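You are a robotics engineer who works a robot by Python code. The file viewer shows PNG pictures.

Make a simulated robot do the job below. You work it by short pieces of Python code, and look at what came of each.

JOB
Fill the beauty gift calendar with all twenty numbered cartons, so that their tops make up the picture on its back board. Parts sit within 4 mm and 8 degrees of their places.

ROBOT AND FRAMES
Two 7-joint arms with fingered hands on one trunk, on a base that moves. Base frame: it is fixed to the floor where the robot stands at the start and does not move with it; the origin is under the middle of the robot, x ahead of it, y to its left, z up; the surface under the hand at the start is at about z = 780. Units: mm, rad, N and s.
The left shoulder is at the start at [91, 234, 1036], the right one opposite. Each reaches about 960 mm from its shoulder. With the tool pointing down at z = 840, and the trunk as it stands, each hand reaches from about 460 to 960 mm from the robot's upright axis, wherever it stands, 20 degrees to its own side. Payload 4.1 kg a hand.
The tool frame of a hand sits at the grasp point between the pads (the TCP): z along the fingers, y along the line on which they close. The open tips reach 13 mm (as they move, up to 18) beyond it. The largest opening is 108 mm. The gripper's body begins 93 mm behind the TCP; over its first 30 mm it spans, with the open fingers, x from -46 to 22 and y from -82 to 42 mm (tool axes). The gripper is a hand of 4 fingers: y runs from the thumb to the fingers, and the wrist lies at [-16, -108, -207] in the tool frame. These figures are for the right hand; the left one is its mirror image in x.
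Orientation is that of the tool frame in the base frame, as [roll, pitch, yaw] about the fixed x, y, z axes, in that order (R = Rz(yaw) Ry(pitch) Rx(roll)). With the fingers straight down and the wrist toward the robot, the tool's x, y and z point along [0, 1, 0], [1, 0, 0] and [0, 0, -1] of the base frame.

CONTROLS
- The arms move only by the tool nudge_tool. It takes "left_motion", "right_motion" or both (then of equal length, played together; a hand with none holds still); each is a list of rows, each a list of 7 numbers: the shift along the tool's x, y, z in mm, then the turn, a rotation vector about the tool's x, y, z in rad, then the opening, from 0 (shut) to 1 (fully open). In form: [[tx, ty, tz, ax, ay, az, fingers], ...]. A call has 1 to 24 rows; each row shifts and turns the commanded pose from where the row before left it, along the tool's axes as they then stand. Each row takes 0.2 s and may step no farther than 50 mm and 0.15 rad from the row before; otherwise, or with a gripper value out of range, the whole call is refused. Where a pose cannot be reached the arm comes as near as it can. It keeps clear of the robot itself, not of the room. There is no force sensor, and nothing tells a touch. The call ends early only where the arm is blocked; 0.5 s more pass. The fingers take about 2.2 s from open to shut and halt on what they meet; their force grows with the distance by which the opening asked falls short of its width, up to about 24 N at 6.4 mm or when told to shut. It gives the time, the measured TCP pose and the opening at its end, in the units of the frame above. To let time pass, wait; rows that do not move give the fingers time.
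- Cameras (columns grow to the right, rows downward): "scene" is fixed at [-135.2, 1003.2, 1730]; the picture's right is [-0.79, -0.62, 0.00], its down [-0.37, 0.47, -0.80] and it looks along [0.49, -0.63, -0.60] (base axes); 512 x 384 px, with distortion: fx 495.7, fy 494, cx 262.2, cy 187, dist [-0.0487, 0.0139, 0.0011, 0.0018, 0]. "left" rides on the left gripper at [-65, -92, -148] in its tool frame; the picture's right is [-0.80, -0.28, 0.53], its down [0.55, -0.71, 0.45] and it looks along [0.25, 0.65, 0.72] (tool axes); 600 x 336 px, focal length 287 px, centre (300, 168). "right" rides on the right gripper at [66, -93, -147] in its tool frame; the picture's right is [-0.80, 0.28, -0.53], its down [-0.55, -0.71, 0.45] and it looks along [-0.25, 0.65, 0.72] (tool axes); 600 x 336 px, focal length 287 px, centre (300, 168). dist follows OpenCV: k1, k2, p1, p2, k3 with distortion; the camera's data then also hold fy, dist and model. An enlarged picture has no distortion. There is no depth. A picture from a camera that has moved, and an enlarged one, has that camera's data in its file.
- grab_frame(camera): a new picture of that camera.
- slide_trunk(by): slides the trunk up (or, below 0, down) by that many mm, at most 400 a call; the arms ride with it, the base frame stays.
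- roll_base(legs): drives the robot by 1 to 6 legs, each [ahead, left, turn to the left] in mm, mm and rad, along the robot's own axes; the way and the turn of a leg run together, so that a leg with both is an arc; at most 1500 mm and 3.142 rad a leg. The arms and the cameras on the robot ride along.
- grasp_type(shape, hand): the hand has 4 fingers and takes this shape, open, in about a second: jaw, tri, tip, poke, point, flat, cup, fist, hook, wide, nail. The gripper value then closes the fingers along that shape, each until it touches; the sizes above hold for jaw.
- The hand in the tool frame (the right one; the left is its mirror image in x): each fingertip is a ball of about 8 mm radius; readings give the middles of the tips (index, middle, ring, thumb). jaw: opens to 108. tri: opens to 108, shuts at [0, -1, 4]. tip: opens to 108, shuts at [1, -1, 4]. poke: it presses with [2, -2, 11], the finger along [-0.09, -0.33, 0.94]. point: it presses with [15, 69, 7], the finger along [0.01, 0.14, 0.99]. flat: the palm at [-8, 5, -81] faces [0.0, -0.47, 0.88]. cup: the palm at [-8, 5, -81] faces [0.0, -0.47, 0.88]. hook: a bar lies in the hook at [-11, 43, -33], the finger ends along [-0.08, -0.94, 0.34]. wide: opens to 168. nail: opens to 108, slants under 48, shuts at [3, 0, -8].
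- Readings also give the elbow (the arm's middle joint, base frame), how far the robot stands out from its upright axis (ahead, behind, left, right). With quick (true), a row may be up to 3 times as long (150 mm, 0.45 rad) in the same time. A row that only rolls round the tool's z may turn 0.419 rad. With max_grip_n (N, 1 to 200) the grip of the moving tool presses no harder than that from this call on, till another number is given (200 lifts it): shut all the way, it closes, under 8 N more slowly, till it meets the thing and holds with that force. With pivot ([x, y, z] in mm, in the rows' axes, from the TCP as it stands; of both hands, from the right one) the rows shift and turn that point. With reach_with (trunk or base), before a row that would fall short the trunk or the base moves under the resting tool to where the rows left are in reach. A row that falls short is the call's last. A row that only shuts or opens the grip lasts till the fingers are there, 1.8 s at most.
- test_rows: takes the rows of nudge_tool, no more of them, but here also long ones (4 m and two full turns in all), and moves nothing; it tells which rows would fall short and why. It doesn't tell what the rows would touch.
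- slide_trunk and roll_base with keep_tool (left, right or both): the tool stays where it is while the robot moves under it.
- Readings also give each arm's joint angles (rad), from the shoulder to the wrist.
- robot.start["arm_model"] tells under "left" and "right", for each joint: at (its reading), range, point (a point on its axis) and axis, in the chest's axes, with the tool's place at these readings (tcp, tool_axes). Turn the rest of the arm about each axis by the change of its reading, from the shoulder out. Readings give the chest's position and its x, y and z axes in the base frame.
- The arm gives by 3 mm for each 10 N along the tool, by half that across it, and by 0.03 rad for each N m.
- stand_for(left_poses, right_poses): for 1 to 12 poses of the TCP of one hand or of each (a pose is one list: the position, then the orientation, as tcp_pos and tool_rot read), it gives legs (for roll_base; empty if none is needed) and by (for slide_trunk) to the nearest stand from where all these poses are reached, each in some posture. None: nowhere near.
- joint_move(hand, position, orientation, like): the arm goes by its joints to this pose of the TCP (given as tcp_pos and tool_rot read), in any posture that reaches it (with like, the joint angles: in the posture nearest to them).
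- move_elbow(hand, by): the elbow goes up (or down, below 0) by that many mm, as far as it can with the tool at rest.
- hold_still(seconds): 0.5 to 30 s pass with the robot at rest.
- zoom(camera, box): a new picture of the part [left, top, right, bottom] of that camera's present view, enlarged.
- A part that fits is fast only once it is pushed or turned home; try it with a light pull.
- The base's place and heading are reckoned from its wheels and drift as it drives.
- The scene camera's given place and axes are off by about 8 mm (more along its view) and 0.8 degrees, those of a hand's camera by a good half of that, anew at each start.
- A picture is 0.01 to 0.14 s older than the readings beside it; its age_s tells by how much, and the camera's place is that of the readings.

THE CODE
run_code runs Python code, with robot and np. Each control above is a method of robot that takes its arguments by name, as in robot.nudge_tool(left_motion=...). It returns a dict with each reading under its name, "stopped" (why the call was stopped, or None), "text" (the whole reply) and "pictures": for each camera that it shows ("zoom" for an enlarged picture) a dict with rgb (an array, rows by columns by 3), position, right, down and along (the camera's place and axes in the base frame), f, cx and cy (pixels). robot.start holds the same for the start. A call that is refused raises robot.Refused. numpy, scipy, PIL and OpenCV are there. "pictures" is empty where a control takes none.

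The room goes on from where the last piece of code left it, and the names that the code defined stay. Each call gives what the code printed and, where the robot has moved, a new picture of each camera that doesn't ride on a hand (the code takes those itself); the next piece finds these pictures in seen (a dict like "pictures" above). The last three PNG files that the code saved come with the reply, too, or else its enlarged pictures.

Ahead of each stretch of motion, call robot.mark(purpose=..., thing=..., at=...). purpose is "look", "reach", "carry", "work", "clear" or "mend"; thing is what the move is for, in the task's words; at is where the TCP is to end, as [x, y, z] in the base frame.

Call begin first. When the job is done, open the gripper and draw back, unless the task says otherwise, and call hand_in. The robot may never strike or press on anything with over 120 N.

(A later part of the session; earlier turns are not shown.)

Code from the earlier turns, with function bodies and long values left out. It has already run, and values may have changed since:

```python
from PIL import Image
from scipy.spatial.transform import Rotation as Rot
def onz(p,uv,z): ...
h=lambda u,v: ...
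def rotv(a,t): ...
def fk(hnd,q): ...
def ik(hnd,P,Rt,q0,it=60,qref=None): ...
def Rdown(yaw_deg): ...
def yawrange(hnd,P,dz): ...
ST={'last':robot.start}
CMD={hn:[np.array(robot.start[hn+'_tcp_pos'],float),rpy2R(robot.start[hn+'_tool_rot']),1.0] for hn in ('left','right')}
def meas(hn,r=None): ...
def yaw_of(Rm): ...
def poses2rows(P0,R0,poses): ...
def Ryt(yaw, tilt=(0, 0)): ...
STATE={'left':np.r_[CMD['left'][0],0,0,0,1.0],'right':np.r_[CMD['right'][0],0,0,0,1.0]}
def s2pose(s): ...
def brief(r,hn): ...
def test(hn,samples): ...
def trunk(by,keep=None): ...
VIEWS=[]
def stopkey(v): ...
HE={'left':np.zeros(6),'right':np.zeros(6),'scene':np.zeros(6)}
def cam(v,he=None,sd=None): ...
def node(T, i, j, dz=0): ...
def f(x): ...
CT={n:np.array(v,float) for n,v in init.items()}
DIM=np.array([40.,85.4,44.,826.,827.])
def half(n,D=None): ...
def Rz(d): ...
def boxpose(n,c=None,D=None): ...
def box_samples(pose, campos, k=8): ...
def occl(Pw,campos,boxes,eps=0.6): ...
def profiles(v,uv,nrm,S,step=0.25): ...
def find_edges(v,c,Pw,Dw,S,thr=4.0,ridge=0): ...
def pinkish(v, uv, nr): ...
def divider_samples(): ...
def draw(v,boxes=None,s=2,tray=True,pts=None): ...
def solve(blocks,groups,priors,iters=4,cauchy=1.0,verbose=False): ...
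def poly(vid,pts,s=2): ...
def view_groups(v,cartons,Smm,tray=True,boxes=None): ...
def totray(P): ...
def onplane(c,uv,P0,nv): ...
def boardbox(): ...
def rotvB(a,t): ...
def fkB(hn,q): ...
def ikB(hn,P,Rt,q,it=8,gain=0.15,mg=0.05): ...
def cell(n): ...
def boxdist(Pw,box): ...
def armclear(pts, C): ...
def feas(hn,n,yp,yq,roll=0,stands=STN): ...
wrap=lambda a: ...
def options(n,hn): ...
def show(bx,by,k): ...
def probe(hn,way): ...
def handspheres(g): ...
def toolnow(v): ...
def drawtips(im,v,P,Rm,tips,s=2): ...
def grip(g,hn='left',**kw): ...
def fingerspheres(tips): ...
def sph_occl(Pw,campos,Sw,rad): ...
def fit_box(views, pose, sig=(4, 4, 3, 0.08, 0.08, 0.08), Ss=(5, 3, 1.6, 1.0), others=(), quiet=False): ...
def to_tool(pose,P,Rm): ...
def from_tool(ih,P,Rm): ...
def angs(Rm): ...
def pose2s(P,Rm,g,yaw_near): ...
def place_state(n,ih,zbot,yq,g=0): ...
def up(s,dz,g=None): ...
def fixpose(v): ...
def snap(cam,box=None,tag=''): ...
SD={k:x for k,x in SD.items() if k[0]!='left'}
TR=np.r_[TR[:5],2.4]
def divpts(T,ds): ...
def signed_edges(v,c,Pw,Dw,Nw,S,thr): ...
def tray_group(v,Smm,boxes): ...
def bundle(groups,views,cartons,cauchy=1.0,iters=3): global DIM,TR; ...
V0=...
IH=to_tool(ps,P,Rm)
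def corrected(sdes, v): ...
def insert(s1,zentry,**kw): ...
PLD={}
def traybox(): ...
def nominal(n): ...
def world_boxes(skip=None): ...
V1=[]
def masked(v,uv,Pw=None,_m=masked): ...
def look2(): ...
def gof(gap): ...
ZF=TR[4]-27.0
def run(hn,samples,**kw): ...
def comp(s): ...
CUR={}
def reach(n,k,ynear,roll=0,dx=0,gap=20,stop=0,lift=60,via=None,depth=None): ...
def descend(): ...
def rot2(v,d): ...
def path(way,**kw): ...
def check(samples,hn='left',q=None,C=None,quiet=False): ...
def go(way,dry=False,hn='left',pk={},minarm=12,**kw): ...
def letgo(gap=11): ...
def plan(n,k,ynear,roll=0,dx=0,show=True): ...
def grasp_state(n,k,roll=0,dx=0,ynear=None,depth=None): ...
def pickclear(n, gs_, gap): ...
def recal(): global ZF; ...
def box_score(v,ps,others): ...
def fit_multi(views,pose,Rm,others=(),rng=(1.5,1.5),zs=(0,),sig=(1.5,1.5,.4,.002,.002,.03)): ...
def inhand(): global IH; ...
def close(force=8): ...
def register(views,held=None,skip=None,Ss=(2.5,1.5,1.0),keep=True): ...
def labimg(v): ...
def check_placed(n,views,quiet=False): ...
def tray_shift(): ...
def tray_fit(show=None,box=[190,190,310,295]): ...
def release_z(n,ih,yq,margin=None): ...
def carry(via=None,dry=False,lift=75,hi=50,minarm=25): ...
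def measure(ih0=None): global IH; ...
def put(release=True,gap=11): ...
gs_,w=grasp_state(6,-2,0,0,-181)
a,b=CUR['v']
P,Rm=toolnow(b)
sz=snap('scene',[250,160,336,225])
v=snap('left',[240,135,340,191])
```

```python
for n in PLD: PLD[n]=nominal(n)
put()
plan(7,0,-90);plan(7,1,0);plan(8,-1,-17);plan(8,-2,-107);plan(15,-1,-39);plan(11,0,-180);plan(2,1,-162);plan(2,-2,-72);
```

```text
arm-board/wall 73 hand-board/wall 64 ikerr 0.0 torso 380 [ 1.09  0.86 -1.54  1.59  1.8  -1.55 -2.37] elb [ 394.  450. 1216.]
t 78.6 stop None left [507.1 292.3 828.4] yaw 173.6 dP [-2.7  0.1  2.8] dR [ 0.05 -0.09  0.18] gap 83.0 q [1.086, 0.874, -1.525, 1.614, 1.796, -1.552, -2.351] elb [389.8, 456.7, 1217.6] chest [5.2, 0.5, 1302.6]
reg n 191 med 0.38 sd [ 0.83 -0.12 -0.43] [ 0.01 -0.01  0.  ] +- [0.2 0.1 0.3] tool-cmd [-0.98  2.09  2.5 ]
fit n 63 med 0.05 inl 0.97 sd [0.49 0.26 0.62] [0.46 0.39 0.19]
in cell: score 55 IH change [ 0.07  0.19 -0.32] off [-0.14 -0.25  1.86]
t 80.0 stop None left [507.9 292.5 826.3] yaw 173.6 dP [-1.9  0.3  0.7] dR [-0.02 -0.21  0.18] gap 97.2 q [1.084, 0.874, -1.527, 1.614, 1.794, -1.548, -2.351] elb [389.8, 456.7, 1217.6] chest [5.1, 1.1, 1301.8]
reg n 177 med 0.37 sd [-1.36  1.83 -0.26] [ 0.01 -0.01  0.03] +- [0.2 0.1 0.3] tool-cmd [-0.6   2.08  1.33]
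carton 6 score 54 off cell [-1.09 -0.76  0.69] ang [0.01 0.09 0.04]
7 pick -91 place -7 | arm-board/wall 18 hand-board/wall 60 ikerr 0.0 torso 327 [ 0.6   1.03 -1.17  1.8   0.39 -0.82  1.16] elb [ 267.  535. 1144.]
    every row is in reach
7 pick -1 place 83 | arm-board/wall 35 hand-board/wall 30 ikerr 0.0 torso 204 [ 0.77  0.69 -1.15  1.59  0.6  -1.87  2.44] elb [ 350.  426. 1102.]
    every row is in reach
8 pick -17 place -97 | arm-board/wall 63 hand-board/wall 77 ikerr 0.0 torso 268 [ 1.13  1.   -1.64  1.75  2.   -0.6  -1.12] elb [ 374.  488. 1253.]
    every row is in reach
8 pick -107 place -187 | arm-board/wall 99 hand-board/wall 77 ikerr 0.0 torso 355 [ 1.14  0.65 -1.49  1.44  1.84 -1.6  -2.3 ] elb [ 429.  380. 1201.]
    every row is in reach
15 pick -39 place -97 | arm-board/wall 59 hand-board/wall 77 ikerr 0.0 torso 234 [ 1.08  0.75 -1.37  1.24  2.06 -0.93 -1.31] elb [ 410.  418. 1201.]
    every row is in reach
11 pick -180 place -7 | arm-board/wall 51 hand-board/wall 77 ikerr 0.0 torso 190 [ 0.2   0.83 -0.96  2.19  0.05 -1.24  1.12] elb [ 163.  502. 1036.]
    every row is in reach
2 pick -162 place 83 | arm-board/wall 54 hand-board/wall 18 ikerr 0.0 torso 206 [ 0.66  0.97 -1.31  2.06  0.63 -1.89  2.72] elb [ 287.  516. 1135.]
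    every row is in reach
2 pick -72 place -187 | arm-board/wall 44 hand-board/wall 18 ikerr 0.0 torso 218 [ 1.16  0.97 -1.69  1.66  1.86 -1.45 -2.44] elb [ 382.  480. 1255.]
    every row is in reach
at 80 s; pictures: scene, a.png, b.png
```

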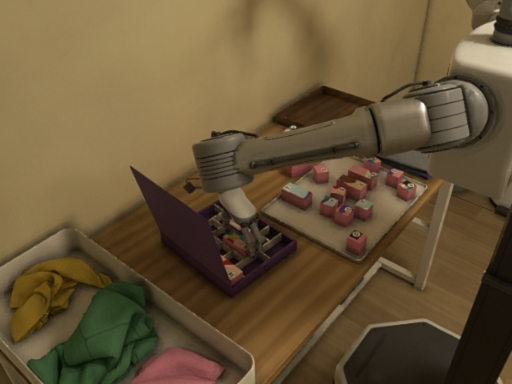

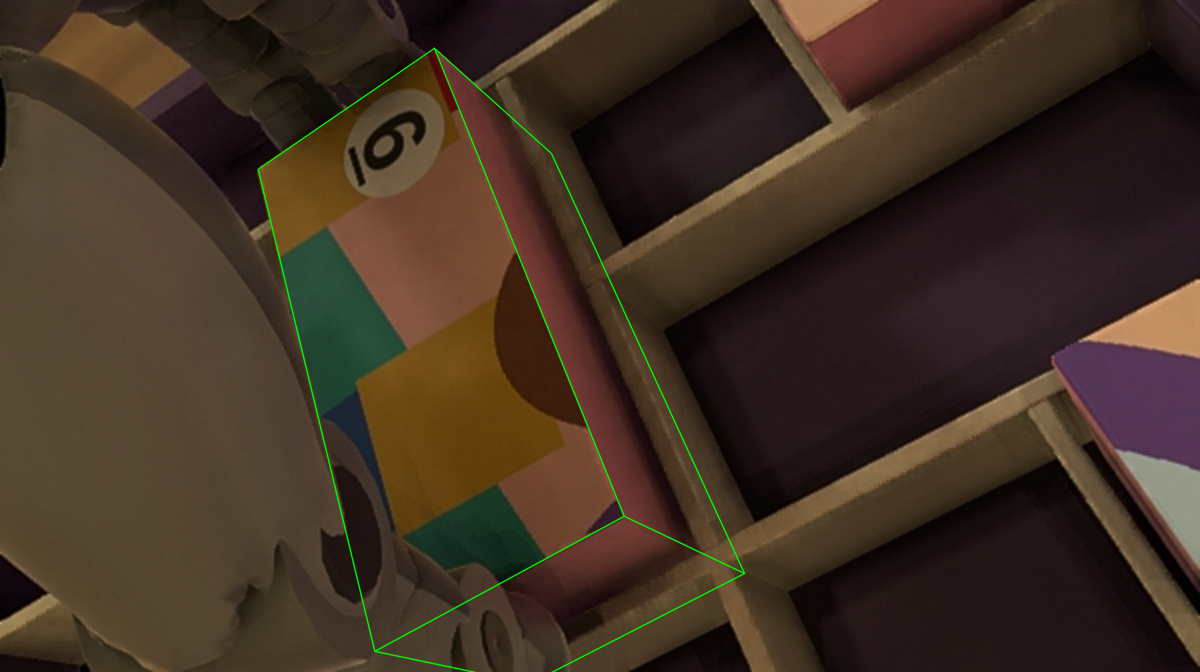

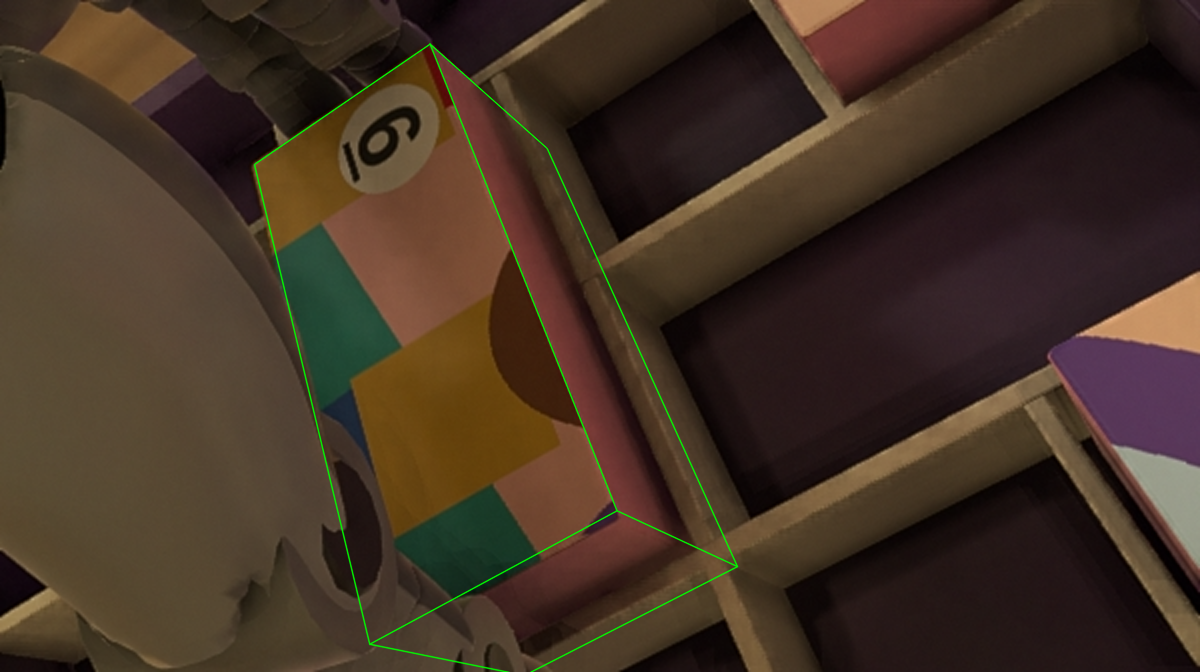

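```python
def sdprior(v):
    if 'rP' not in v: return np.zeros(6)
    return np.r_[(v['rP']-v['tP'])*.55,Rot.from_matrix(v['rR']@v['tR'].T).as_rotvec()*.35]
def bundle(groups,views,cartons,cauchy=1.0,iters=3):
    global TR,DIM
    B={'tr':TR.copy(),'dim':DIM.copy()}; Pr={'tr':(TR.copy(),[20,20,5,3,20,1]),'dim':(DIM.copy(),[5]*5)}
    for cn in HE:
        B['he_'+cn]=HE[cn].copy(); Pr['he_'+cn]=(np.zeros(6),[6,6,12,.01,.01,.01] if cn=='scene' else [3.5]*3+[.006]*3)
    for v in views:
        k=stopkey(v)
        if k: B[k]=SD.get(k,np.zeros(6)).copy(); Pr[k]=(sdprior(v),[.6]*3+[.0012]*3)
    for n in cartons: B[('c',n)]=CT[n].copy(); Pr[('c',n)]=(CT[n].copy(),[10,10,10])
    B,cov,rs=solve(B,groups,Pr,iters=iters,cauchy=cauchy)
    TR=B['tr'];DIM=B['dim']
    for k in B:
        if isinstance(k,str) and k.startswith('he_'): HE[k[3:]]=B[k]
        elif isinstance(k,tuple) and k[0]=='c': CT[k[1]]=B[k]
        elif isinstance(k,tuple): SD[k]=B[k]
    r=np.concatenate(rs); print('n',len(r),'med',np.median(np.abs(r)).round(2),'inl',(np.abs(r)<1).mean().round(2))
    return cov
recal()
for n in PLD: PLD[n]=nominal(n)
done=set()
for v in V0+V1:
    k=stopkey(v)
    if k and k[0]=='left' and k not in done: done.add(k); print(v['id'],v['tP'].round(),'true-cam',SD[k][:3].round(1),'true-read',(v['tP']+SD[k][:3]-v['rP']).round(1))
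print('corner',onplane(cam(ps_:=dict(robot.start['pictures']['scene'],cam='scene')),(420,40),np.array([872,0,0.]),np.array([1,0,0.])).round())
v10=[v for v in VIEWS if v['cam']=='left' and abs(v['tP'][0]-320.5)<3 and v['f']<300][0]
print('cabinet',onz(cam(v10),np.array(h(1072,47)),0).round(),onz(cam(v10),np.array(h(1200,30)),0).round(),onz(cam(v10),np.array(h(985,25)),0).round())
def simseq(seq,dC):
    q=np.array([ST['last']['left_joint angles']]); C=np.array([ST['last']['chest position']])+dC; s0=STATE['left'].copy()
    for (n,k,yn,roll) in seq:
        gs_,w=grasp_state(n,k,roll,0,yn); ih=to_tool(boxpose(n),*s2pose(gs_)[:2]); pl=place_state(n,ih,ZF+8,TR[2]+90*k); pl[6]=gof(w); gs_[6]=gof(w+20)
        q=check(path([s0,up(s0,60),up(gs_,75),gs_],blend=20),q=q,C=C,quiet=True); c1=ST['chk']; q1=q[0].round(1)
        q=check(path([gs_,up(gs_,75),up(pl,75),pl],blend=20),q=q,C=C,quiet=True); c2=ST['chk']; s0=pl
        print(n,'%.0f>%.0f'%(gs_[3],pl[3]),'pick arm %.0f ik %.1f'%(c1[0],c1[2]),q1,'| place arm %.0f hand %.0f ik %.1f'%c2,q[0].round(1))
seq=[(7,0,-90,0),(9,-2,4,0),(8,-1,-17,0),(1,-2,0,0),(15,-1,-39,0),(2,1,-162,0),(3,-2,-91,-8),(14,-2,-81,0),(17,-1,-2,0),(5,-1,-1,0),(12,1,-91,0),(18,1,-118,0),(13,1,-88,0),(4,-2,-106,0),(11,0,-180,0)]
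simseq(seq,[0,-140,0])
```

```text
n 12209 med 0.16 inl 0.94
TR [553.31  288.497  -6.848  45.999 814.455   3.028] DIM [ 39.627  85.565  43.961 825.344 829.29 ]
HE [ 1.247 -1.704 -5.725] [0.242 0.024 0.105] [0.589 0.597 0.844]
{14: [0.1, -0.6, -0.0], 10: [-0.1, -0.5, -0.0], 16: [-0.1, -0.6, 0.1]}
1 [ 610.  287. 1135.] true-cam [0.3 0.9 0.6] true-read [-0.1 -0.3 -0.4]
12 [ 610.  288. 1316.] true-cam [-0.2 -0.2 -0.4] true-read [ 0.7 -0.1 -0.1]
16 [ 558.  149. 1060.] true-cam [0.3 0.1 0.1] true-read [-1.   0.5 -0.2]
24 [653.  85. 876.] true-cam [ 0.1 -0.1 -0.5] true-read [-0.2 -0.1  0.3]
30 [548. 242. 867.] true-cam [-0.4  0.9 -0.1] true-read [ 0.1 -0.3  0.2]
35 [549. 245. 829.] true-cam [-1.  -0.7 -0.7] true-read [-0.3 -0.   0.5]
37 [732. -28. 821.] true-cam [-0.1 -0.6 -0.5] true-read [0.3 0.5 0.1]
39 [732. -28. 821.] true-cam [-0.2 -0.5 -0.5] true-read [0.2 0.5 0. ]
44 [474. 387. 865.] true-cam [-0.4 -0.4 -0.6] true-read [ 1.4  0.4 -0.1]
48 [473. 388. 831.] true-cam [ 0.2 -0.3 -0.2] true-read [ 0.8  0.2 -0.4]
50 [473. 388. 831.] true-cam [ 0.2 -0.3 -0.2] true-read [ 0.8  0.2 -0.4]
52 [320. 205. 821.] true-cam [-0.1  0.1  0.6] true-read [-0.4  0.3 -0.9]
54 [320. 206. 821.] true-cam [-0.  -0.9  1.3] true-read [-0.4 -0.5 -0.2]
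58 [655. 370. 865.] true-cam [ 0.  -0.2  0.2] true-read [0.2 1.1 0. ]
66 [659. 368. 831.] true-cam [-0.6  0.4 -0.1] true-read [ 0.9  0.4 -0.4]
68 [660. 371. 827.] true-cam [-1.3 -1.4  0.5] true-read [ 1.  -0.3  0.6]
71 [253. 302. 821.] true-cam [-0.2 -1.6  0.6] true-read [-0.7 -0.3  0.1]
77 [586. 379. 877.] true-cam [-0.8 -1.1  1.3] true-read [ 0.1  0.5 -0.4]
81 [585. 380. 846.] true-cam [-1.2 -0.6 -0.5] true-read [0.7 0.7 0.4]
83 [583. 380. 845.] true-cam [-1.  -0.8 -0. ] true-read [1.1 0.1 0.3]
88 [516.  87. 823.] true-cam [-1.   0.6  1.3] true-read [ 0.6 -0.1 -0.3]
92 [516.  87. 823.] true-cam [-0.9  0.8  1.1] true-read [ 0.7  0.1 -0.4]
94 [510. 296. 860.] true-cam [-1.8 -0.9 -0.9] true-read [ 1.2 -0.1  0.9]
98 [508. 294. 829.] true-cam [ 0.3 -1.  -0.5] true-read [ 1.2  1.1 -0.3]
101 [511. 292. 827.] true-cam [-2.   1.  -0.5] true-read [0.6 0.9 0.4]
corner [  872. -1781.   687.]
cabinet [ -132. -1275.     0.] [ -355. -1281.    -0.] [   35. -1420.     0.]
7 -91>-7 pick arm 121 ik 0.0 [ 1.1  1.  -1.6  1.9  1.6 -0.5 -0.7] | place arm 56 hand 60 ik 0.0 [ 0.6  1.2 -1.2  1.7  0.6 -0.5  1. ]
9 4>-187 pick arm 58 ik 0.0 [ 1.   0.2 -1.3  1.   0.4 -1.   1.4] | place arm 91 hand 39 ik 0.0 [ 0.9  1.2 -1.5  1.7  1.7 -1.5 -2.6]
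8 -17>-97 pick arm 95 ik 0.0 [ 0.8  0.5 -1.3  1.7  0.2 -1.1  1.2] | place arm 89 hand 127 ik 0.0 [ 0.9  1.2 -1.4  1.6  2.1 -0.9 -1.5]
1 -1>-187 pick arm 93 ik 0.0 [ 1.1 -0.  -1.4  0.8  0.5 -1.   1.4] | place arm 142 hand 70 ik 0.0 [ 1.1  1.1 -1.6  1.9  1.8 -1.4 -2.4]
15 -39>-97 pick arm 119 ik 0.0 [ 0.7  0.6 -1.4  2.   0.3 -1.   1. ] | place arm 92 hand 127 ik 0.0 [ 1.   0.9 -1.3  1.   2.2 -1.1 -1.6]
2 -162>83 pick arm 95 ik 0.0 [ 1.1  0.7 -1.6  1.9  1.8 -1.2 -1.6] | place arm 135 hand 18 ik 0.0 [ 0.2  1.  -0.7  1.9  0.4 -1.8  2.2]
3 -91>-187 pick arm 122 ik 0.0 [ 1.   0.8 -1.7  2.1  1.1 -0.5  0. ] | place arm 77 hand 18 ik 0.0 [ 1.1  1.  -1.7  1.3  1.8 -1.6 -2.7]
14 -81>-187 pick arm 80 ik 0.0 [ 0.8  1.1 -1.7  2.2  0.7 -0.5  0.2] | place arm 123 hand 63 ik 0.0 [ 1.2  0.9 -1.7  1.2  1.9 -1.6 -2.8]
17 -2>-97 pick arm 126 ik 21.9 [ 1.3  0.6 -2.6  2.4 -0.1 -1.5  2.7] | place arm 77 hand 127 ik 13.4 [ 1.   1.  -1.6  1.  -0.6  1.   1.1]
5 -1>-97 pick arm 82 ik 0.0 [ 1.5  0.1 -2.3  2.1  0.5 -1.4  2.8] | place arm 24 hand 59 ik 0.0 [ 1.   0.7 -1.6  0.3 -0.5  1.4  0.9]
12 -91>83 pick arm 26 ik 0.0 [ 1.   0.9 -1.7  2.1 -2.1  0.4  3. ] | place arm 100 hand 18 ik 218.3 [ 0.3 -0.4  1.3  1.8 -2.9  0.7  3. ]
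18 -118>83 pick arm 102 ik 214.6 [ 0.5 -0.  -0.6  1.4 -2.3  1.6  1.9] | place arm 86 hand 18 ik 245.6 [ 0.4 -0.3  1.3  1.5 -2.9  0.5  3. ]
13 -88>83 pick arm 87 ik 240.3 [ 0.1  0.1 -0.7  1.9 -2.5  1.4  2.4] | place arm 133 hand 108 ik 245.5 [ 0.3 -0.4  1.2  1.7 -2.9  0.6  3. ]
4 -106>-187 pick arm 133 ik 240.3 [-0.1  0.  -0.6  2.  -2.5  1.7  2. ] | place arm 70 hand 107 ik 0.0 [ 0.7  0.9 -0.9  1.2 -1.8  1.9  0.2]
11 -180>-7 pick arm 70 ik 0.0 [ 0.4  0.9 -0.9  1.9 -1.8  1.8  1. ] | place arm 139 hand 173 ik 0.0 [-0.1  0.4  0.2  2.  -2.6  1.3  2.9]
at 80 s; pictures: none, as the robot has not moved
```

```python
go([up(STATE['left'],75,gof(70))],pk=dict(v0=12,acc=12,v1=12))
robot.mark(purpose='reach',thing='carton 7',at=[float(CT[7][0]),float(CT[7][1]),826.])
o0=np.array(ST['last']['robot x, y, heading']); P0,R0=meas('left')
r=robot.roll_base(legs=[[0,-140,0]]); ST['last']=r; print(r['text'])
o1=np.array(r['robot x, y, heading']); Rd=Rz(np.degrees(o1[2]-o0[2]))
for hn in CMD:
    CMD[hn][0]=Rd@(CMD[hn][0]-[o0[0],o0[1],0])+[o1[0],o1[1],0]; CMD[hn][1]=Rd@CMD[hn][1]
    STATE[hn]=pose2s(CMD[hn][0],CMD[hn][1],STATE[hn][6],STATE[hn][3])
brief(r,'left')
a=snap('left'); Image.fromarray(draw(a,list(world_boxes().values()))).save('a.png')
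```

```text
arm-board/wall 75 hand-board/wall 65 ikerr 0.0 torso 381 [ 1.17  0.95 -1.49  1.72  1.89 -1.63 -2.3 ] elb [ 390.  471. 1260.]
t 81.5 stop None left [507.1 293.6 900.5] yaw 173.6 dP [-2.7  1.4 -0.1] dR [-0.09 -0.32  0.24] gap 72.8 q [1.183, 0.977, -1.491, 1.758, 1.892, -1.616, -2.283] elb [383.5, 477.6, 1263.3] chest [6.1, -0.4, 1300.0]
clock: 83.4
left_tcp_pos: [507.3, 153.1, 900.9]
left_tool_rot: [3.135, 0.011, -1.682]
left_finger_gap: 69.4
left_shape: tri
left_fingertips: [[-8.9, 42.7, 3.2], [9.1, 42.9, 4.7], [26.5, -8.0, -59.2], [4.3, -41.5, 3.9]]
left_joint angles: [1.185, 0.972, -1.491, 1.751, 1.897, -1.623, -2.283]
left_elbow: [384.1, 334.8, 1263.7]
right_tcp_pos: [543.0, -342.6, 1381.8]
right_tool_rot: [-3.139, -0.001, 1.573]
right_finger_gap: 107.8
right_shape: jaw
right_fingertips: [[8.6, 61.0, 3.8], [-10.1, 62.4, 3.8], [-27.9, 62.3, 0.0], [-7.1, -60.8, 2.3]]
right_joint angles: [1.543, 1.169, -0.625, 1.838, -1.73, 1.861, -2.208]
right_elbow: [354.8, -635.6, 1420.8]
trunk travel left (down, up): [-807.0, 133.0]
robot x, y, heading: [-0.9, -139.6, 0.004]
stands out: [676.0, 289.0, 552.0, 578.0]
chest position: [6.7, -141.0, 1299.8]
chest axes: [[1.0, 0.002, -0.0043], [-0.002, 1.0, 0.0003], [0.0043, -0.0003, 1.0]]
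t 83.4 stop None left [507.3 153.1 900.9] yaw 173.6 dP [-2.2 -3.9  0.3] dR [0.2  0.18 0.07] gap 69.4 q [1.185, 0.972, -1.491, 1.751, 1.897, -1.623, -2.283] elb [384.1, 334.8, 1263.7] chest [6.7, -141.0, 1299.8]
at 83 s; pictures: scene, a.png
```

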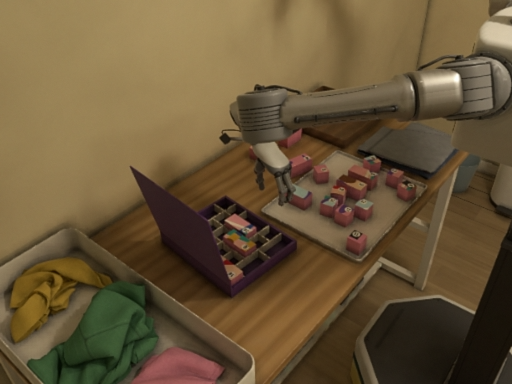

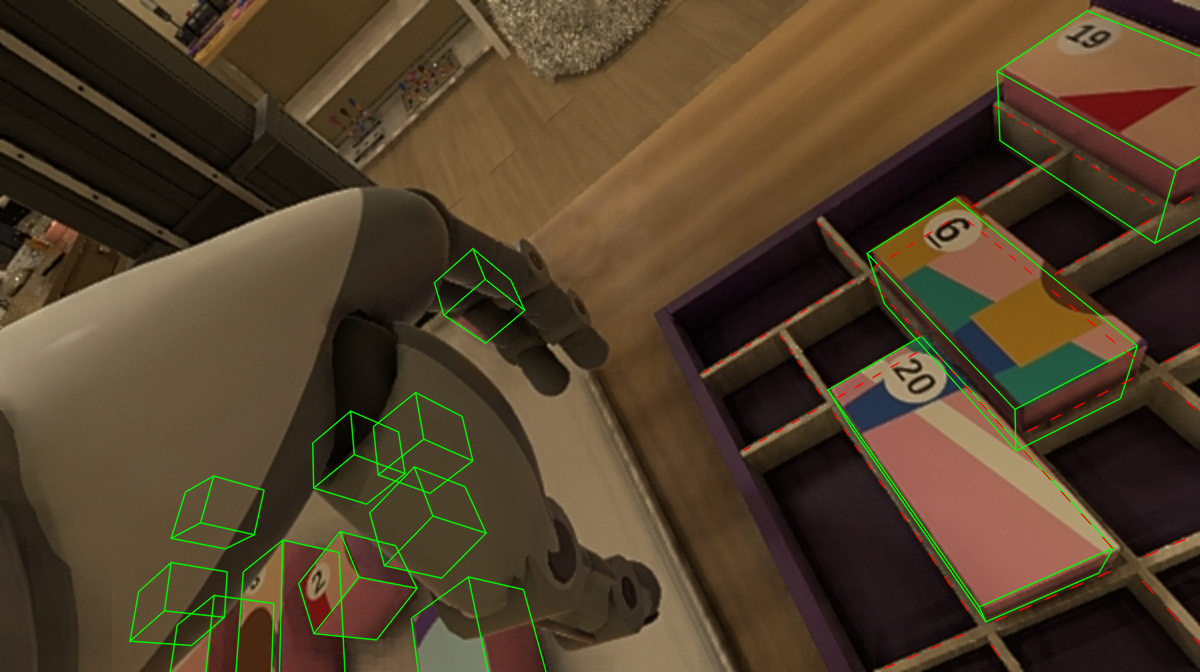

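```python
for hn in CMD:
    CMD[hn][0]=Rd.T@(CMD[hn][0]-[o1[0],o1[1],0])+[o0[0],o0[1],0]+[0.4,-140.5,0]; CMD[hn][1]=Rd.T@CMD[hn][1]
    STATE[hn]=pose2s(CMD[hn][0],CMD[hn][1],STATE[hn][6],STATE[hn][3])
brief(ST['last'],'left')
def register(views,held=None,skip=None,Ss=(2.5,1.5,1.0),keep=True,sg=[.7]*3+[.0014]*3):
    key=stopkey(views[0]); boxes=world_boxes(skip); mu=sdprior(views[0]); SD.setdefault(key,mu.copy())
    for Smm in Ss:
        gs=[]
        for v in views:
            bx=dict(boxes)
            if held is not None: bx['h']=from_tool(held,*toolnow(v))
            gs+=view_groups(v,[n for n in CT if n not in PLD and n!=skip],Smm,tray=False,boxes=bx)
            gs+=tray_group(v,Smm,bx.values())[0]
        if not gs: break
        B={'tr':TR,'dim':DIM,'he_left':HE['left'],key:SD[key]}; B.update({('c',n):CT[n] for n in CT})
        Pr={k:(B[k].copy(),[0]*len(B[k])) for k in B}; Pr[key]=(mu,sg)
        for n in CT: Pr[('c',n)]=(CT[n].copy(),[.5,.5,.4])
        B,cov,rs=solve({k:x.copy() for k,x in B.items()},gs,Pr,iters=3,cauchy=.4*Smm+.2); SD[key]=B[key]
    P,Rm=toolnow(views[0])
    if gs:
        r=np.concatenate(rs)
        print('reg n',len(r),'med %.2f'%np.median(np.abs(r)),'vs reading',(SD[key]-mu)[:3].round(1),np.degrees((SD[key]-mu)[3:]).round(2),'+-',cov[key][:3].round(1),'tool-cmd',(P-CMD['left'][0]).round(1))
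    else: print('nothing to register; tool-cmd',(P-CMD['left'][0]).round(1))
vs=[a,snap('left',[300,40,600,336]),snap('left',[90,230,340,336])]
register(vs,Ss=(4,2.5,1.5,1),sg=[4,4,.7,.0014,.0014,.006])
k=stopkey(a); d=SD[k]-sdprior(a); d[0]-=0.5; ang=-np.degrees(d[5]); Pc=a['tP']
def shift_world(dxy,ang,Pc):
    global TR
    Rw=Rz(ang); f=lambda p:(Rw@(np.r_[p[:2],0]-[Pc[0],Pc[1],0]))[:2]+Pc[:2]+dxy
    TR=TR.copy(); TR[:2]=f(TR); TR[2]+=ang
    for n in CT: CT[n]=np.r_[f(CT[n]),CT[n][2]+ang]
    v=VIEWS[20]; c=cam(v); Cn=Rw@np.stack([c['right'],c['down'],c['along']],1); pn=np.r_[f(c['position']),c['position'][2]]
    C=np.stack([v['right'],v['down'],v['along']],1); U,_,Vt=np.linalg.svd(C); C=U@Vt
    HE['scene']=np.r_[C.T@(pn-v['position']),Rot.from_matrix(C.T@Cn).as_rotvec()]
    for n in PLD: PLD[n]=nominal(n)
shift_world(-d[:2],ang*0.8,Pc); print('world shifted',-d[:2],ang*.8); del SD[k]; register(vs); tray_fit()
BIAS=np.array([-1.2,0.8,0.7])
gs_,w=grasp_state(7,0,0,0,-90); print(pickclear(7,gs_,60))
reach(7,0,-90)
```

```text
t 83.4 stop None left [507.3 153.1 900.9] yaw 173.6 dP [-2.9  1.4  0.3] dR [0.2  0.18 0.24] gap 69.4 q [1.185, 0.972, -1.491, 1.751, 1.897, -1.623, -2.283] elb [384.1, 334.8, 1263.7] chest [6.7, -141.0, 1299.8]
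reg n 663 med 0.19 vs reading [-0.3 -1.2  0.3] [0.01 0.01 0.09] +- [0.2 0.2 0.2] tool-cmd [-2.4  0.6  1. ]
world shifted [0.81  1.176] -0.0755327626923452
reg n 664 med 0.20 vs reading [ 0.5 -0.   0.3] [0.01 0.   0.01] +- [0.2 0.2 0.2] tool-cmd [-1.7  1.7  1. ]
tray moved [0.15 0.1  0.  ] n 179 med 0.09
{}
arm-board/wall 143 hand-board/wall 216 ikerr 0.0 torso 358 [ 1.03  1.   -1.59  1.91  1.59 -0.52 -0.68] elb [ 360.  354. 1221.]
t 87.1 stop None left [512.6  19.6 826. ] yaw -91.0 dP [-1.2  2.7  1. ] dR [0.21 0.11 0.39] gap 60.2 q [1.016, 1.004, -1.571, 1.925, 1.56, -0.529, -0.654] elb [351.8, 359.3, 1220.8] chest [6.2, -140.5, 1300.5]
reg n 452 med 0.21 vs reading [ 0.3 -0.3 -0.3] [ 0.01  0.   -0.  ] +- [0.2 0.3 0.3] tool-cmd [-0.9  2.2  0.6]
grasp error (tool) [ 0.3 -1.5  0.1] world [ 0.3  1.4 -0.1]
at 87 s; pictures: scene, a.png
```

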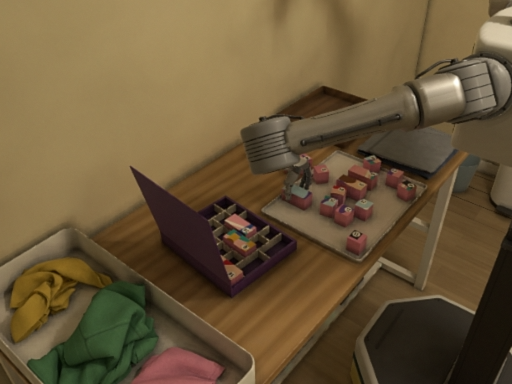

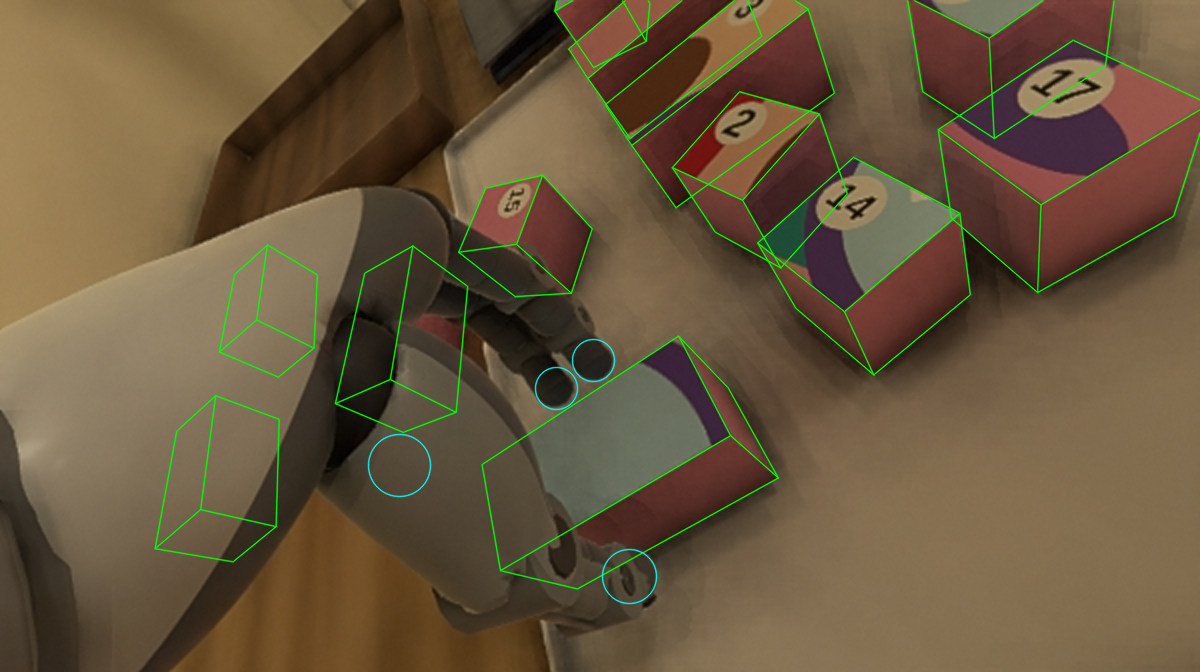

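```python
BIAS=np.array([-1.2,1.6,0.7])
close(); carry()
```

```text
t 89.0 stop None left [512.6  19.6 826.1] yaw -91.1 dP [-1.2  2.7  1.1] dR [0.21 0.05 0.27] gap 35.7 q [1.016, 1.004, -1.571, 1.927, 1.559, -0.529, -0.653] elb [351.8, 359.3, 1220.8] chest [6.2, -140.6, 1300.5]
tips [[-9.9, 24.6, 4.8], [8.4, 24.3, 4.0], [2.1, -28.1, 2.5]]
reg n 316 med 0.22 vs reading [ 0.4 -0.2 -0.2] [ 0.02 -0.    0.  ] +- [0.2 0.3 0.3] tool-cmd [-0.8  2.4  0.7]
fit n 108 med 0.07 inl 0.92 sd [0.1  0.21 0.35] [0.21 0.21 0.2 ]
score 92 moved [-0.3  2.  -0. ] ang [ 0.1 -0.2 -0.2] IH [-0.2 -1.3 18.5]
arm-board/wall 62 hand-board/wall 66 ikerr 0.0 torso 358 [ 0.6   1.27 -1.17  1.71  0.65 -0.54  0.96] elb [ 232.  439. 1211.]
t 93.9 stop None left [625.3 305.8 862.5] yaw -6.0 dP [-2.9  3.1  2.3] dR [-0.02 -0.14  0.4 ] gap 34.4 q [0.581, 1.274, -1.141, 1.73, 0.632, -0.555, 0.963] elb [221.6, 444.1, 1209.5] chest [5.4, -139.4, 1301.5]
reg n 276 med 0.15 vs reading [ 0.4 -0.6 -0.3] [ 0.02 -0.   -0.01] +- [0.2 0.1 0.3] tool-cmd [-2.8  3.1  1.6]
fit n 216 med 0.05 inl 0.97 sd [0.16 0.06 0.27] [0.14 0.16 0.13]
IH change [-0.14 -0.33  0.08] [ 0.5  -0.63 -0.11] | off cell [-2.08  1.11 33.81] ang [-0.54  0.47  0.48] zrel 788.1
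at 94 s; pictures: scene, c.png, a.png, b.png
```

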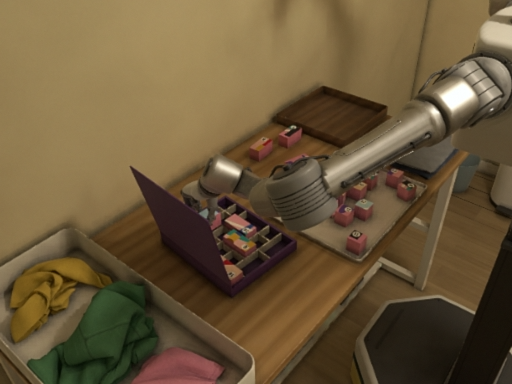

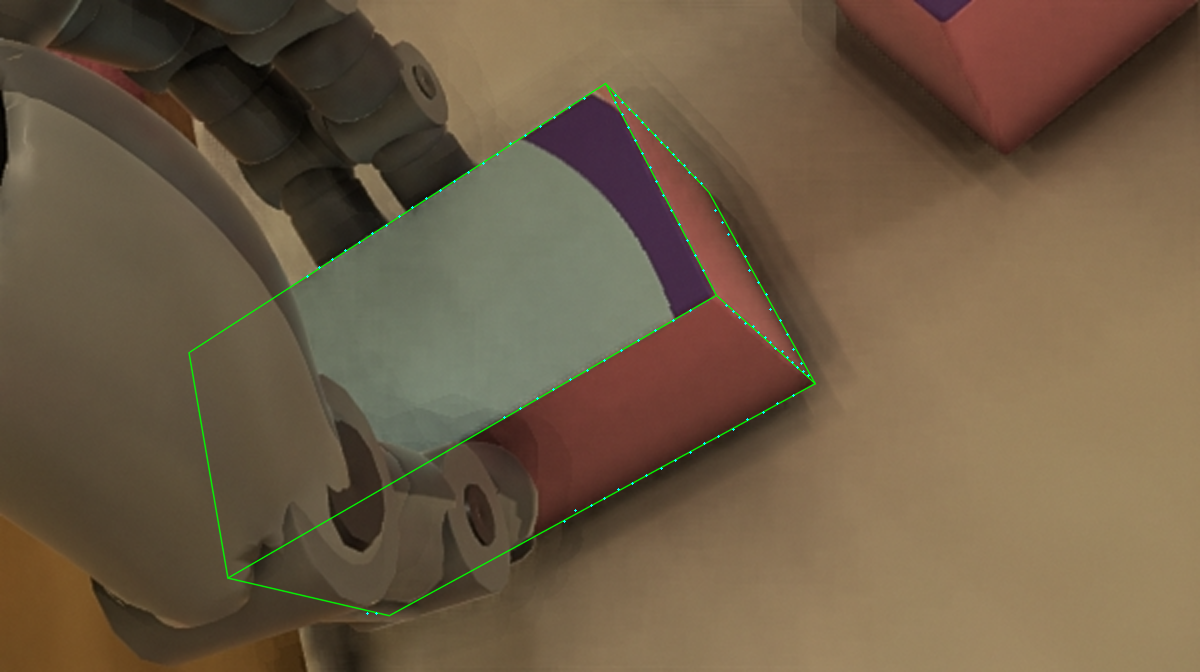

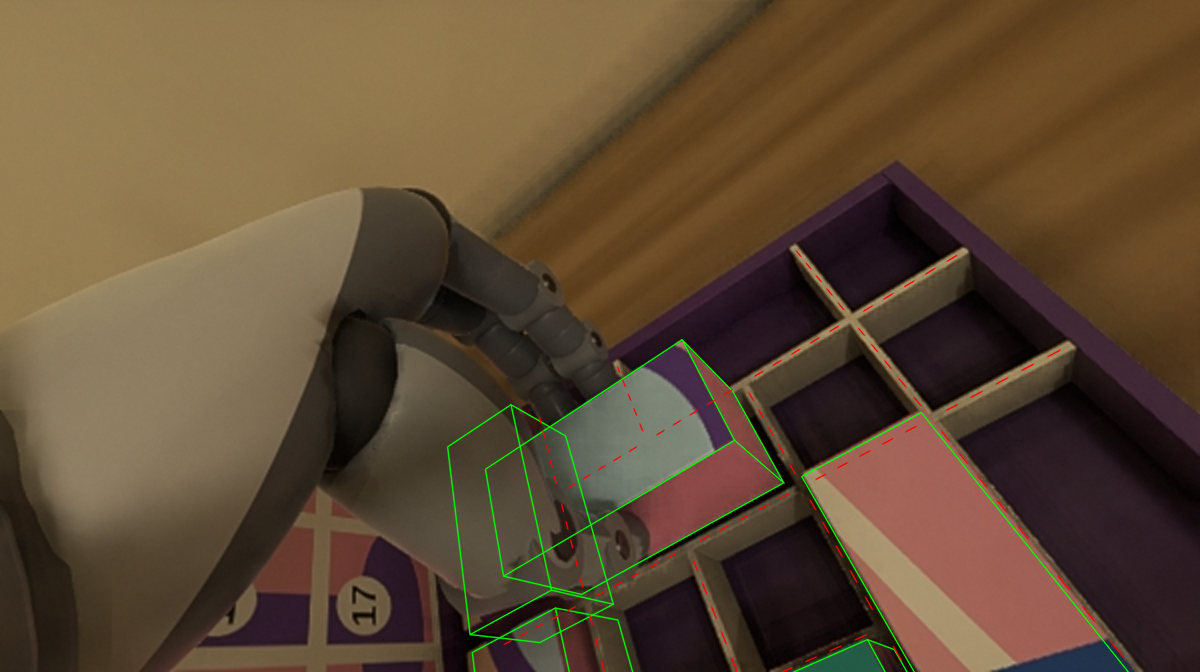

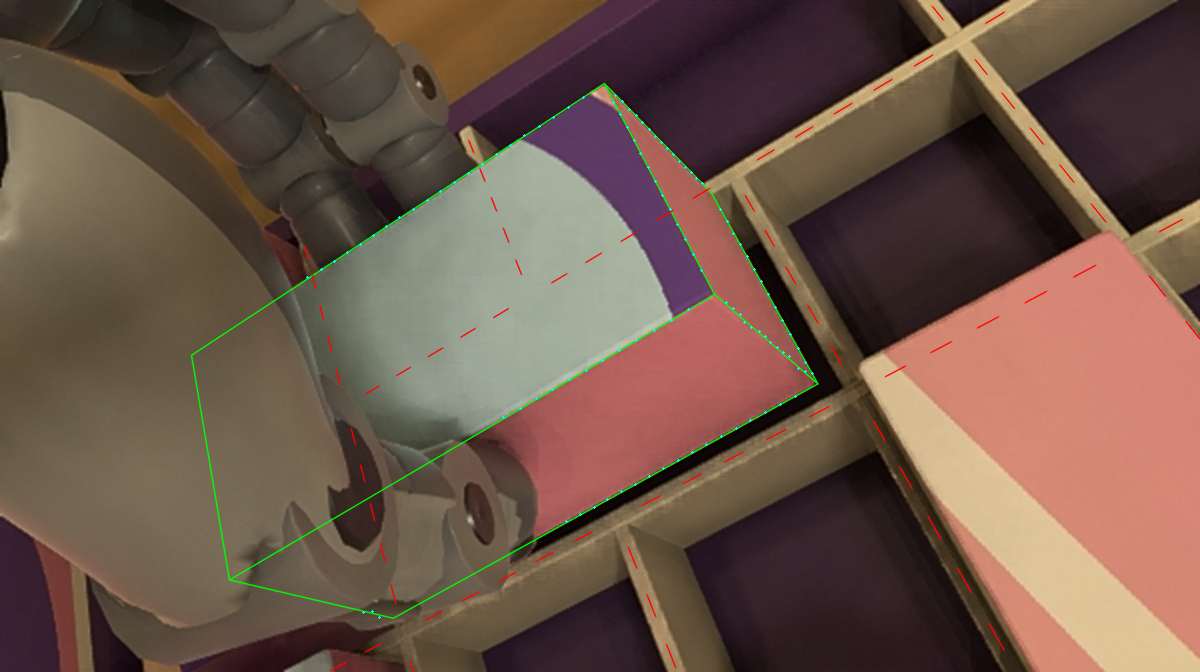

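```python
ok=put()
def rebase(dP,dyaw=0):
    CMD['left'][0]=CMD['left'][0]+dP; CMD['left'][1]=Rz(dyaw)@CMD['left'][1]
    STATE['left']=pose2s(CMD['left'][0],CMD['left'][1],STATE['left'][6],STATE['left'][3])
if ok:
    rebase(np.array([-2.2,2.6,0.8]),0.28); BIAS=np.zeros(3)
    plan(9,-2,4);plan(1,-2,0);plan(8,-1,-17);plan(15,-1,-39);plan(15,0,51);plan(5,-1,-1);plan(5,0,89);plan(3,0,89)
```

```text
arm-board/wall 58 hand-board/wall 61 ikerr 0.0 torso 397 [ 0.56  1.19 -1.15  1.63  0.58 -0.52  0.95] elb [ 233.  430. 1182.]
t 95.8 stop None left [626.3 304.4 829.7] yaw -6.5 dP [-3.6  3.3  2.3] dR [0.13 0.25 0.43] gap 34.3 q [0.55, 1.206, -1.138, 1.656, 0.578, -0.532, 0.956] elb [226.8, 430.1, 1185.3] chest [5.0, -139.7, 1301.6]
reg n 141 med 0.17 vs reading [ 0.4 -1.6 -0. ] [ 0.01  0.   -0.  ] +- [0.2 0.1 0.3] tool-cmd [-3.   1.8  2.3]
fit n 56 med 0.03 inl 1.00 sd [0.53 0.2  0.67] [0.42 0.43 0.29]
in cell: score 53 IH change [ 0.14 -0.06 -0.22] off [-0.21 -1.14  1.87]
t 97.2 stop None left [626.9 304.1 828.8] yaw -6.5 dP [-3.   3.   1.4] dR [0.14 0.32 0.43] gap 50.5 q [0.55, 1.206, -1.138, 1.655, 0.578, -0.532, 0.956] elb [227.1, 434.7, 1184.3] chest [5.4, -139.5, 1301.5]
reg n 135 med 0.20 vs reading [ 0.5 -0.8 -0.2] [ 0.01 -0.   -0.  ] +- [0.2 0.1 0.4] tool-cmd [-3.   1.8  1.3]
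carton 7 score 44 off cell [ 0.71 -0.9   0.6 ] ang [-0.01 -0.07 -0.05]
9 pick 4 place -187 | arm-board/wall 72 hand-board/wall 39 ikerr 0.0 torso 330 [ 0.88  1.21 -1.42  1.72  1.68 -1.58 -2.6 ] elb [ 291.  416. 1239.]
    every row is in reach
1 pick -1 place -187 | arm-board/wall 72 hand-board/wall 70 ikerr 0.0 torso 312 [ 0.98  1.13 -1.52  1.87  1.72 -1.5  -2.38] elb [ 324.  392. 1240.]
    every row is in reach
8 pick -17 place -97 | arm-board/wall 72 hand-board/wall 71 ikerr 0.0 torso 268 [ 0.96  1.17 -1.43  1.59  2.18 -0.85 -1.49] elb [ 315.  401. 1248.]
    every row is in reach
15 pick -39 place -97 | arm-board/wall 72 hand-board/wall 71 ikerr 0.0 torso 250 [ 1.03  0.86 -1.31  1.04  2.19 -1.13 -1.62] elb [ 386.  317. 1206.]
    every row is in reach
15 pick 51 place -7 | arm-board/wall 72 hand-board/wall 71 ikerr 0.0 torso 255 [ 1.06  1.1  -1.83  1.65  0.28 -0.51  1.65] elb [ 340.  381. 1247.]
    every row is in reach
5 pick -1 place -97 | arm-board/wall 23 hand-board/wall 59 ikerr 0.2 torso 132 [ 1.04  0.81 -1.29  0.71  2.25 -1.3  -1.83] elb [ 396.  300. 1201.]
    every row is in reach
5 pick 89 place -7 | arm-board/wall 72 hand-board/wall 71 ikerr 123.0 torso 234 [ 1.08  1.15 -1.89  1.54  0.25 -0.33  1.67] elb [ 327.  394. 1261.]
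    left hand would fall short: row 5, 6, 7, 8, 9, 10 (row 5: joint 6, 7 at its end (1 is at the shoulder); short by 49.0 mm and 0.14 rad; another posture of the arm reaches the last pose; with reach_with the robot
3 pick 89 place -7 | arm-board/wall 25 hand-board/wall 15 ikerr 121.9 torso 215 [ 0.75  1.46 -1.68  1.64 -0.24 -0.17  1.93] elb [ 207.  461. 1280.]
    left hand would fall short: row 5, 6, 7, 8, 9, 10 (row 5: joint 6, 7 at its end (1 is at the shoulder); short by 34.0 mm and 0.122 rad; another posture of the arm reaches the last pose; with reach_with the robo
at 97 s; pictures: scene, a.png, b.png
```

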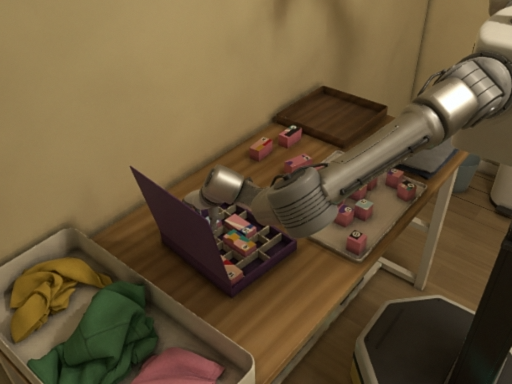

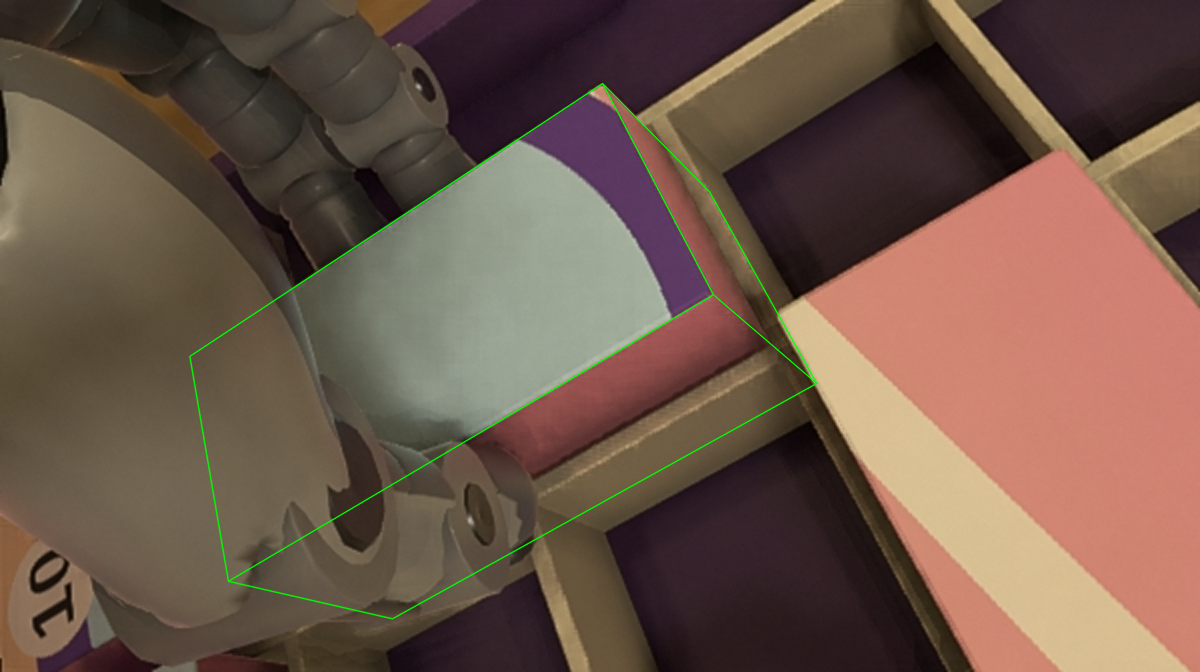

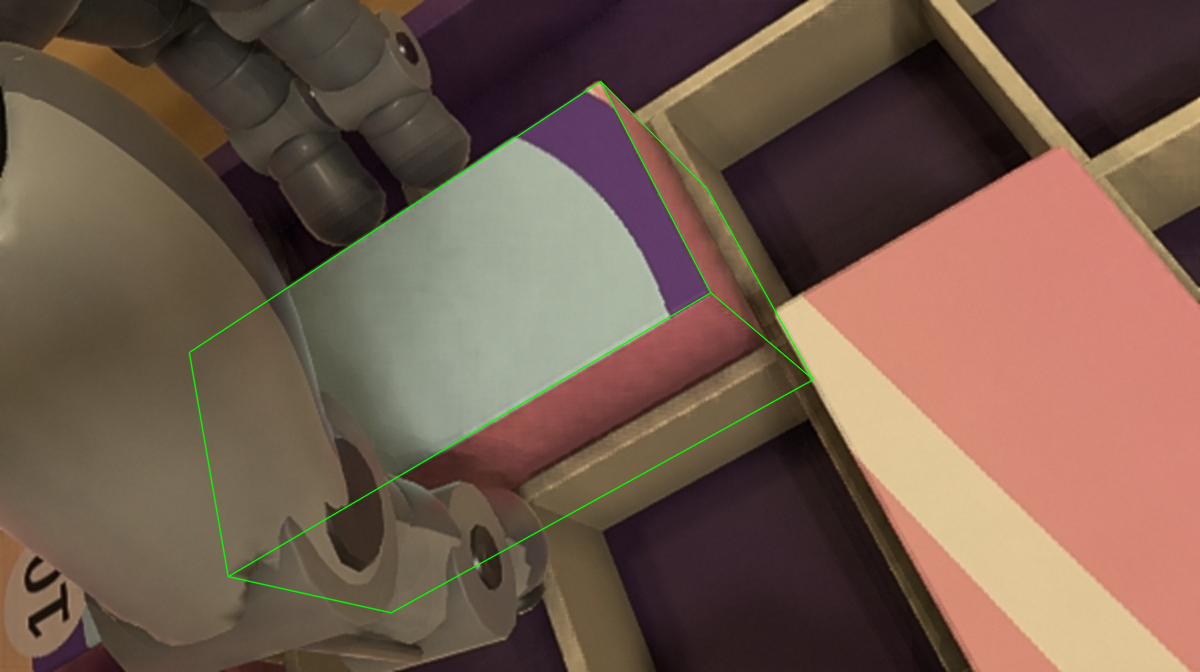

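```python
def pick(n,k,yn,roll=0,dx=0,gap=20,tol=3.0,**kw):
    gs_,w=grasp_state(n,k,roll,dx,yn); print('near:',pickclear(n,gs_,w+gap))
    reach(n,k,yn,roll=roll,dx=dx,gap=gap,**kw)
    P,Rm=toolnow(CUR['v'][1]); e=P-CUR['gs'][:3]
    if np.linalg.norm(e[:2])>tol+1.5 or abs(e[2])>2.2: raise RuntimeError('grasp off')
    close()
    g=ST['last']['left_finger_gap']
    if abs(g-CUR['w']+3)>5: raise RuntimeError('gap')
pick(9,-2,4,dx=-11); carry()
```

```text
near: {}
arm-board/wall 58 hand-board/wall 38 ikerr 0.0 torso 331 [ 1.    0.2  -1.29  0.97  0.43 -1.01  1.33] elb [ 414.   89. 1106.]
t 101.7 stop None left [ 768.9 -142.8  822.1] yaw 3.7 dP [-0.5 -0.2  0.4] dR [ 0.05  0.09 -0.05] gap 58.1 q [1.014, 0.218, -1.306, 1.011, 0.431, -1.021, 1.358] elb [416.8, 94.9, 1109.2] chest [6.7, -141.3, 1301.5]
reg n 187 med 0.12 vs reading [ 0.6 -0.6 -0. ] [ 0.   -0.02  0.01] +- [0.3 0.3 0.3] tool-cmd [ 0.  -1.  -0.1]
grasp error (tool) [-1.  -0.   0.1] world [ 0.  -1.  -0.1]
t 103.4 stop None left [ 768.8 -143.   822.2] yaw 3.7 dP [-0.6 -0.4  0.5] dR [ 0.05  0.09 -0.05] gap 35.6 q [1.014, 0.218, -1.306, 1.011, 0.433, -1.021, 1.358] elb [416.8, 94.9, 1109.2] chest [6.6, -141.2, 1301.5]
tips [[-9.5, 21.8, 3.6], [10.4, 23.0, 4.1], [1.2, -27.8, 2.7]]
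reg n 56 med 0.13 vs reading [ 0.5 -0.5  0. ] [ 0.   -0.01  0.02] +- [0.4 0.4 0.5] tool-cmd [-0.2 -1.1  0.1]
fit n 94 med 0.06 inl 0.96 sd [0.23 0.13 0.39] [0.2  0.25 0.21]
score 81 moved [-1.3  0.   0. ] ang [-0.2  0.   0.4] IH [12.7 -2.  18.5]
arm-board/wall 91 hand-board/wall 33 ikerr 0.0 torso 334 [ 0.92  1.26 -1.43  1.75  1.71 -1.59 -2.63] elb [ 286.  422. 1261.]
t 111.4 stop None left [441.1 339.3 860.7] yaw 172.7 dP [-1.5  0.1 -0.1] dR [-0.04  0.51 -0.  ] gap 34.7 q [0.902, 1.267, -1.398, 1.761, 1.709, -1.613, -2.62] elb [282.8, 424.3, 1255.3] chest [4.5, -139.7, 1301.7]
reg n 133 med 0.27 vs reading [-0.1 -0.7  0.2] [-0.   -0.    0.01] +- [0.2 0.2 0.4] tool-cmd [-0.8  0.   0.2]
fit n 164 med 0.26 inl 0.62 sd [0.23 0.11 0.37] [0.23 0.25 0.19]
IH change [-0.12 -0.52  0.05] [-1.16 -1.25 -0.1 ] | off cell [-0.46  0.07 33.09] ang [1.48 1.49 0.2 ] zrel 788.1
at 111 s; pictures: scene, c.png, a.png, b.png
```

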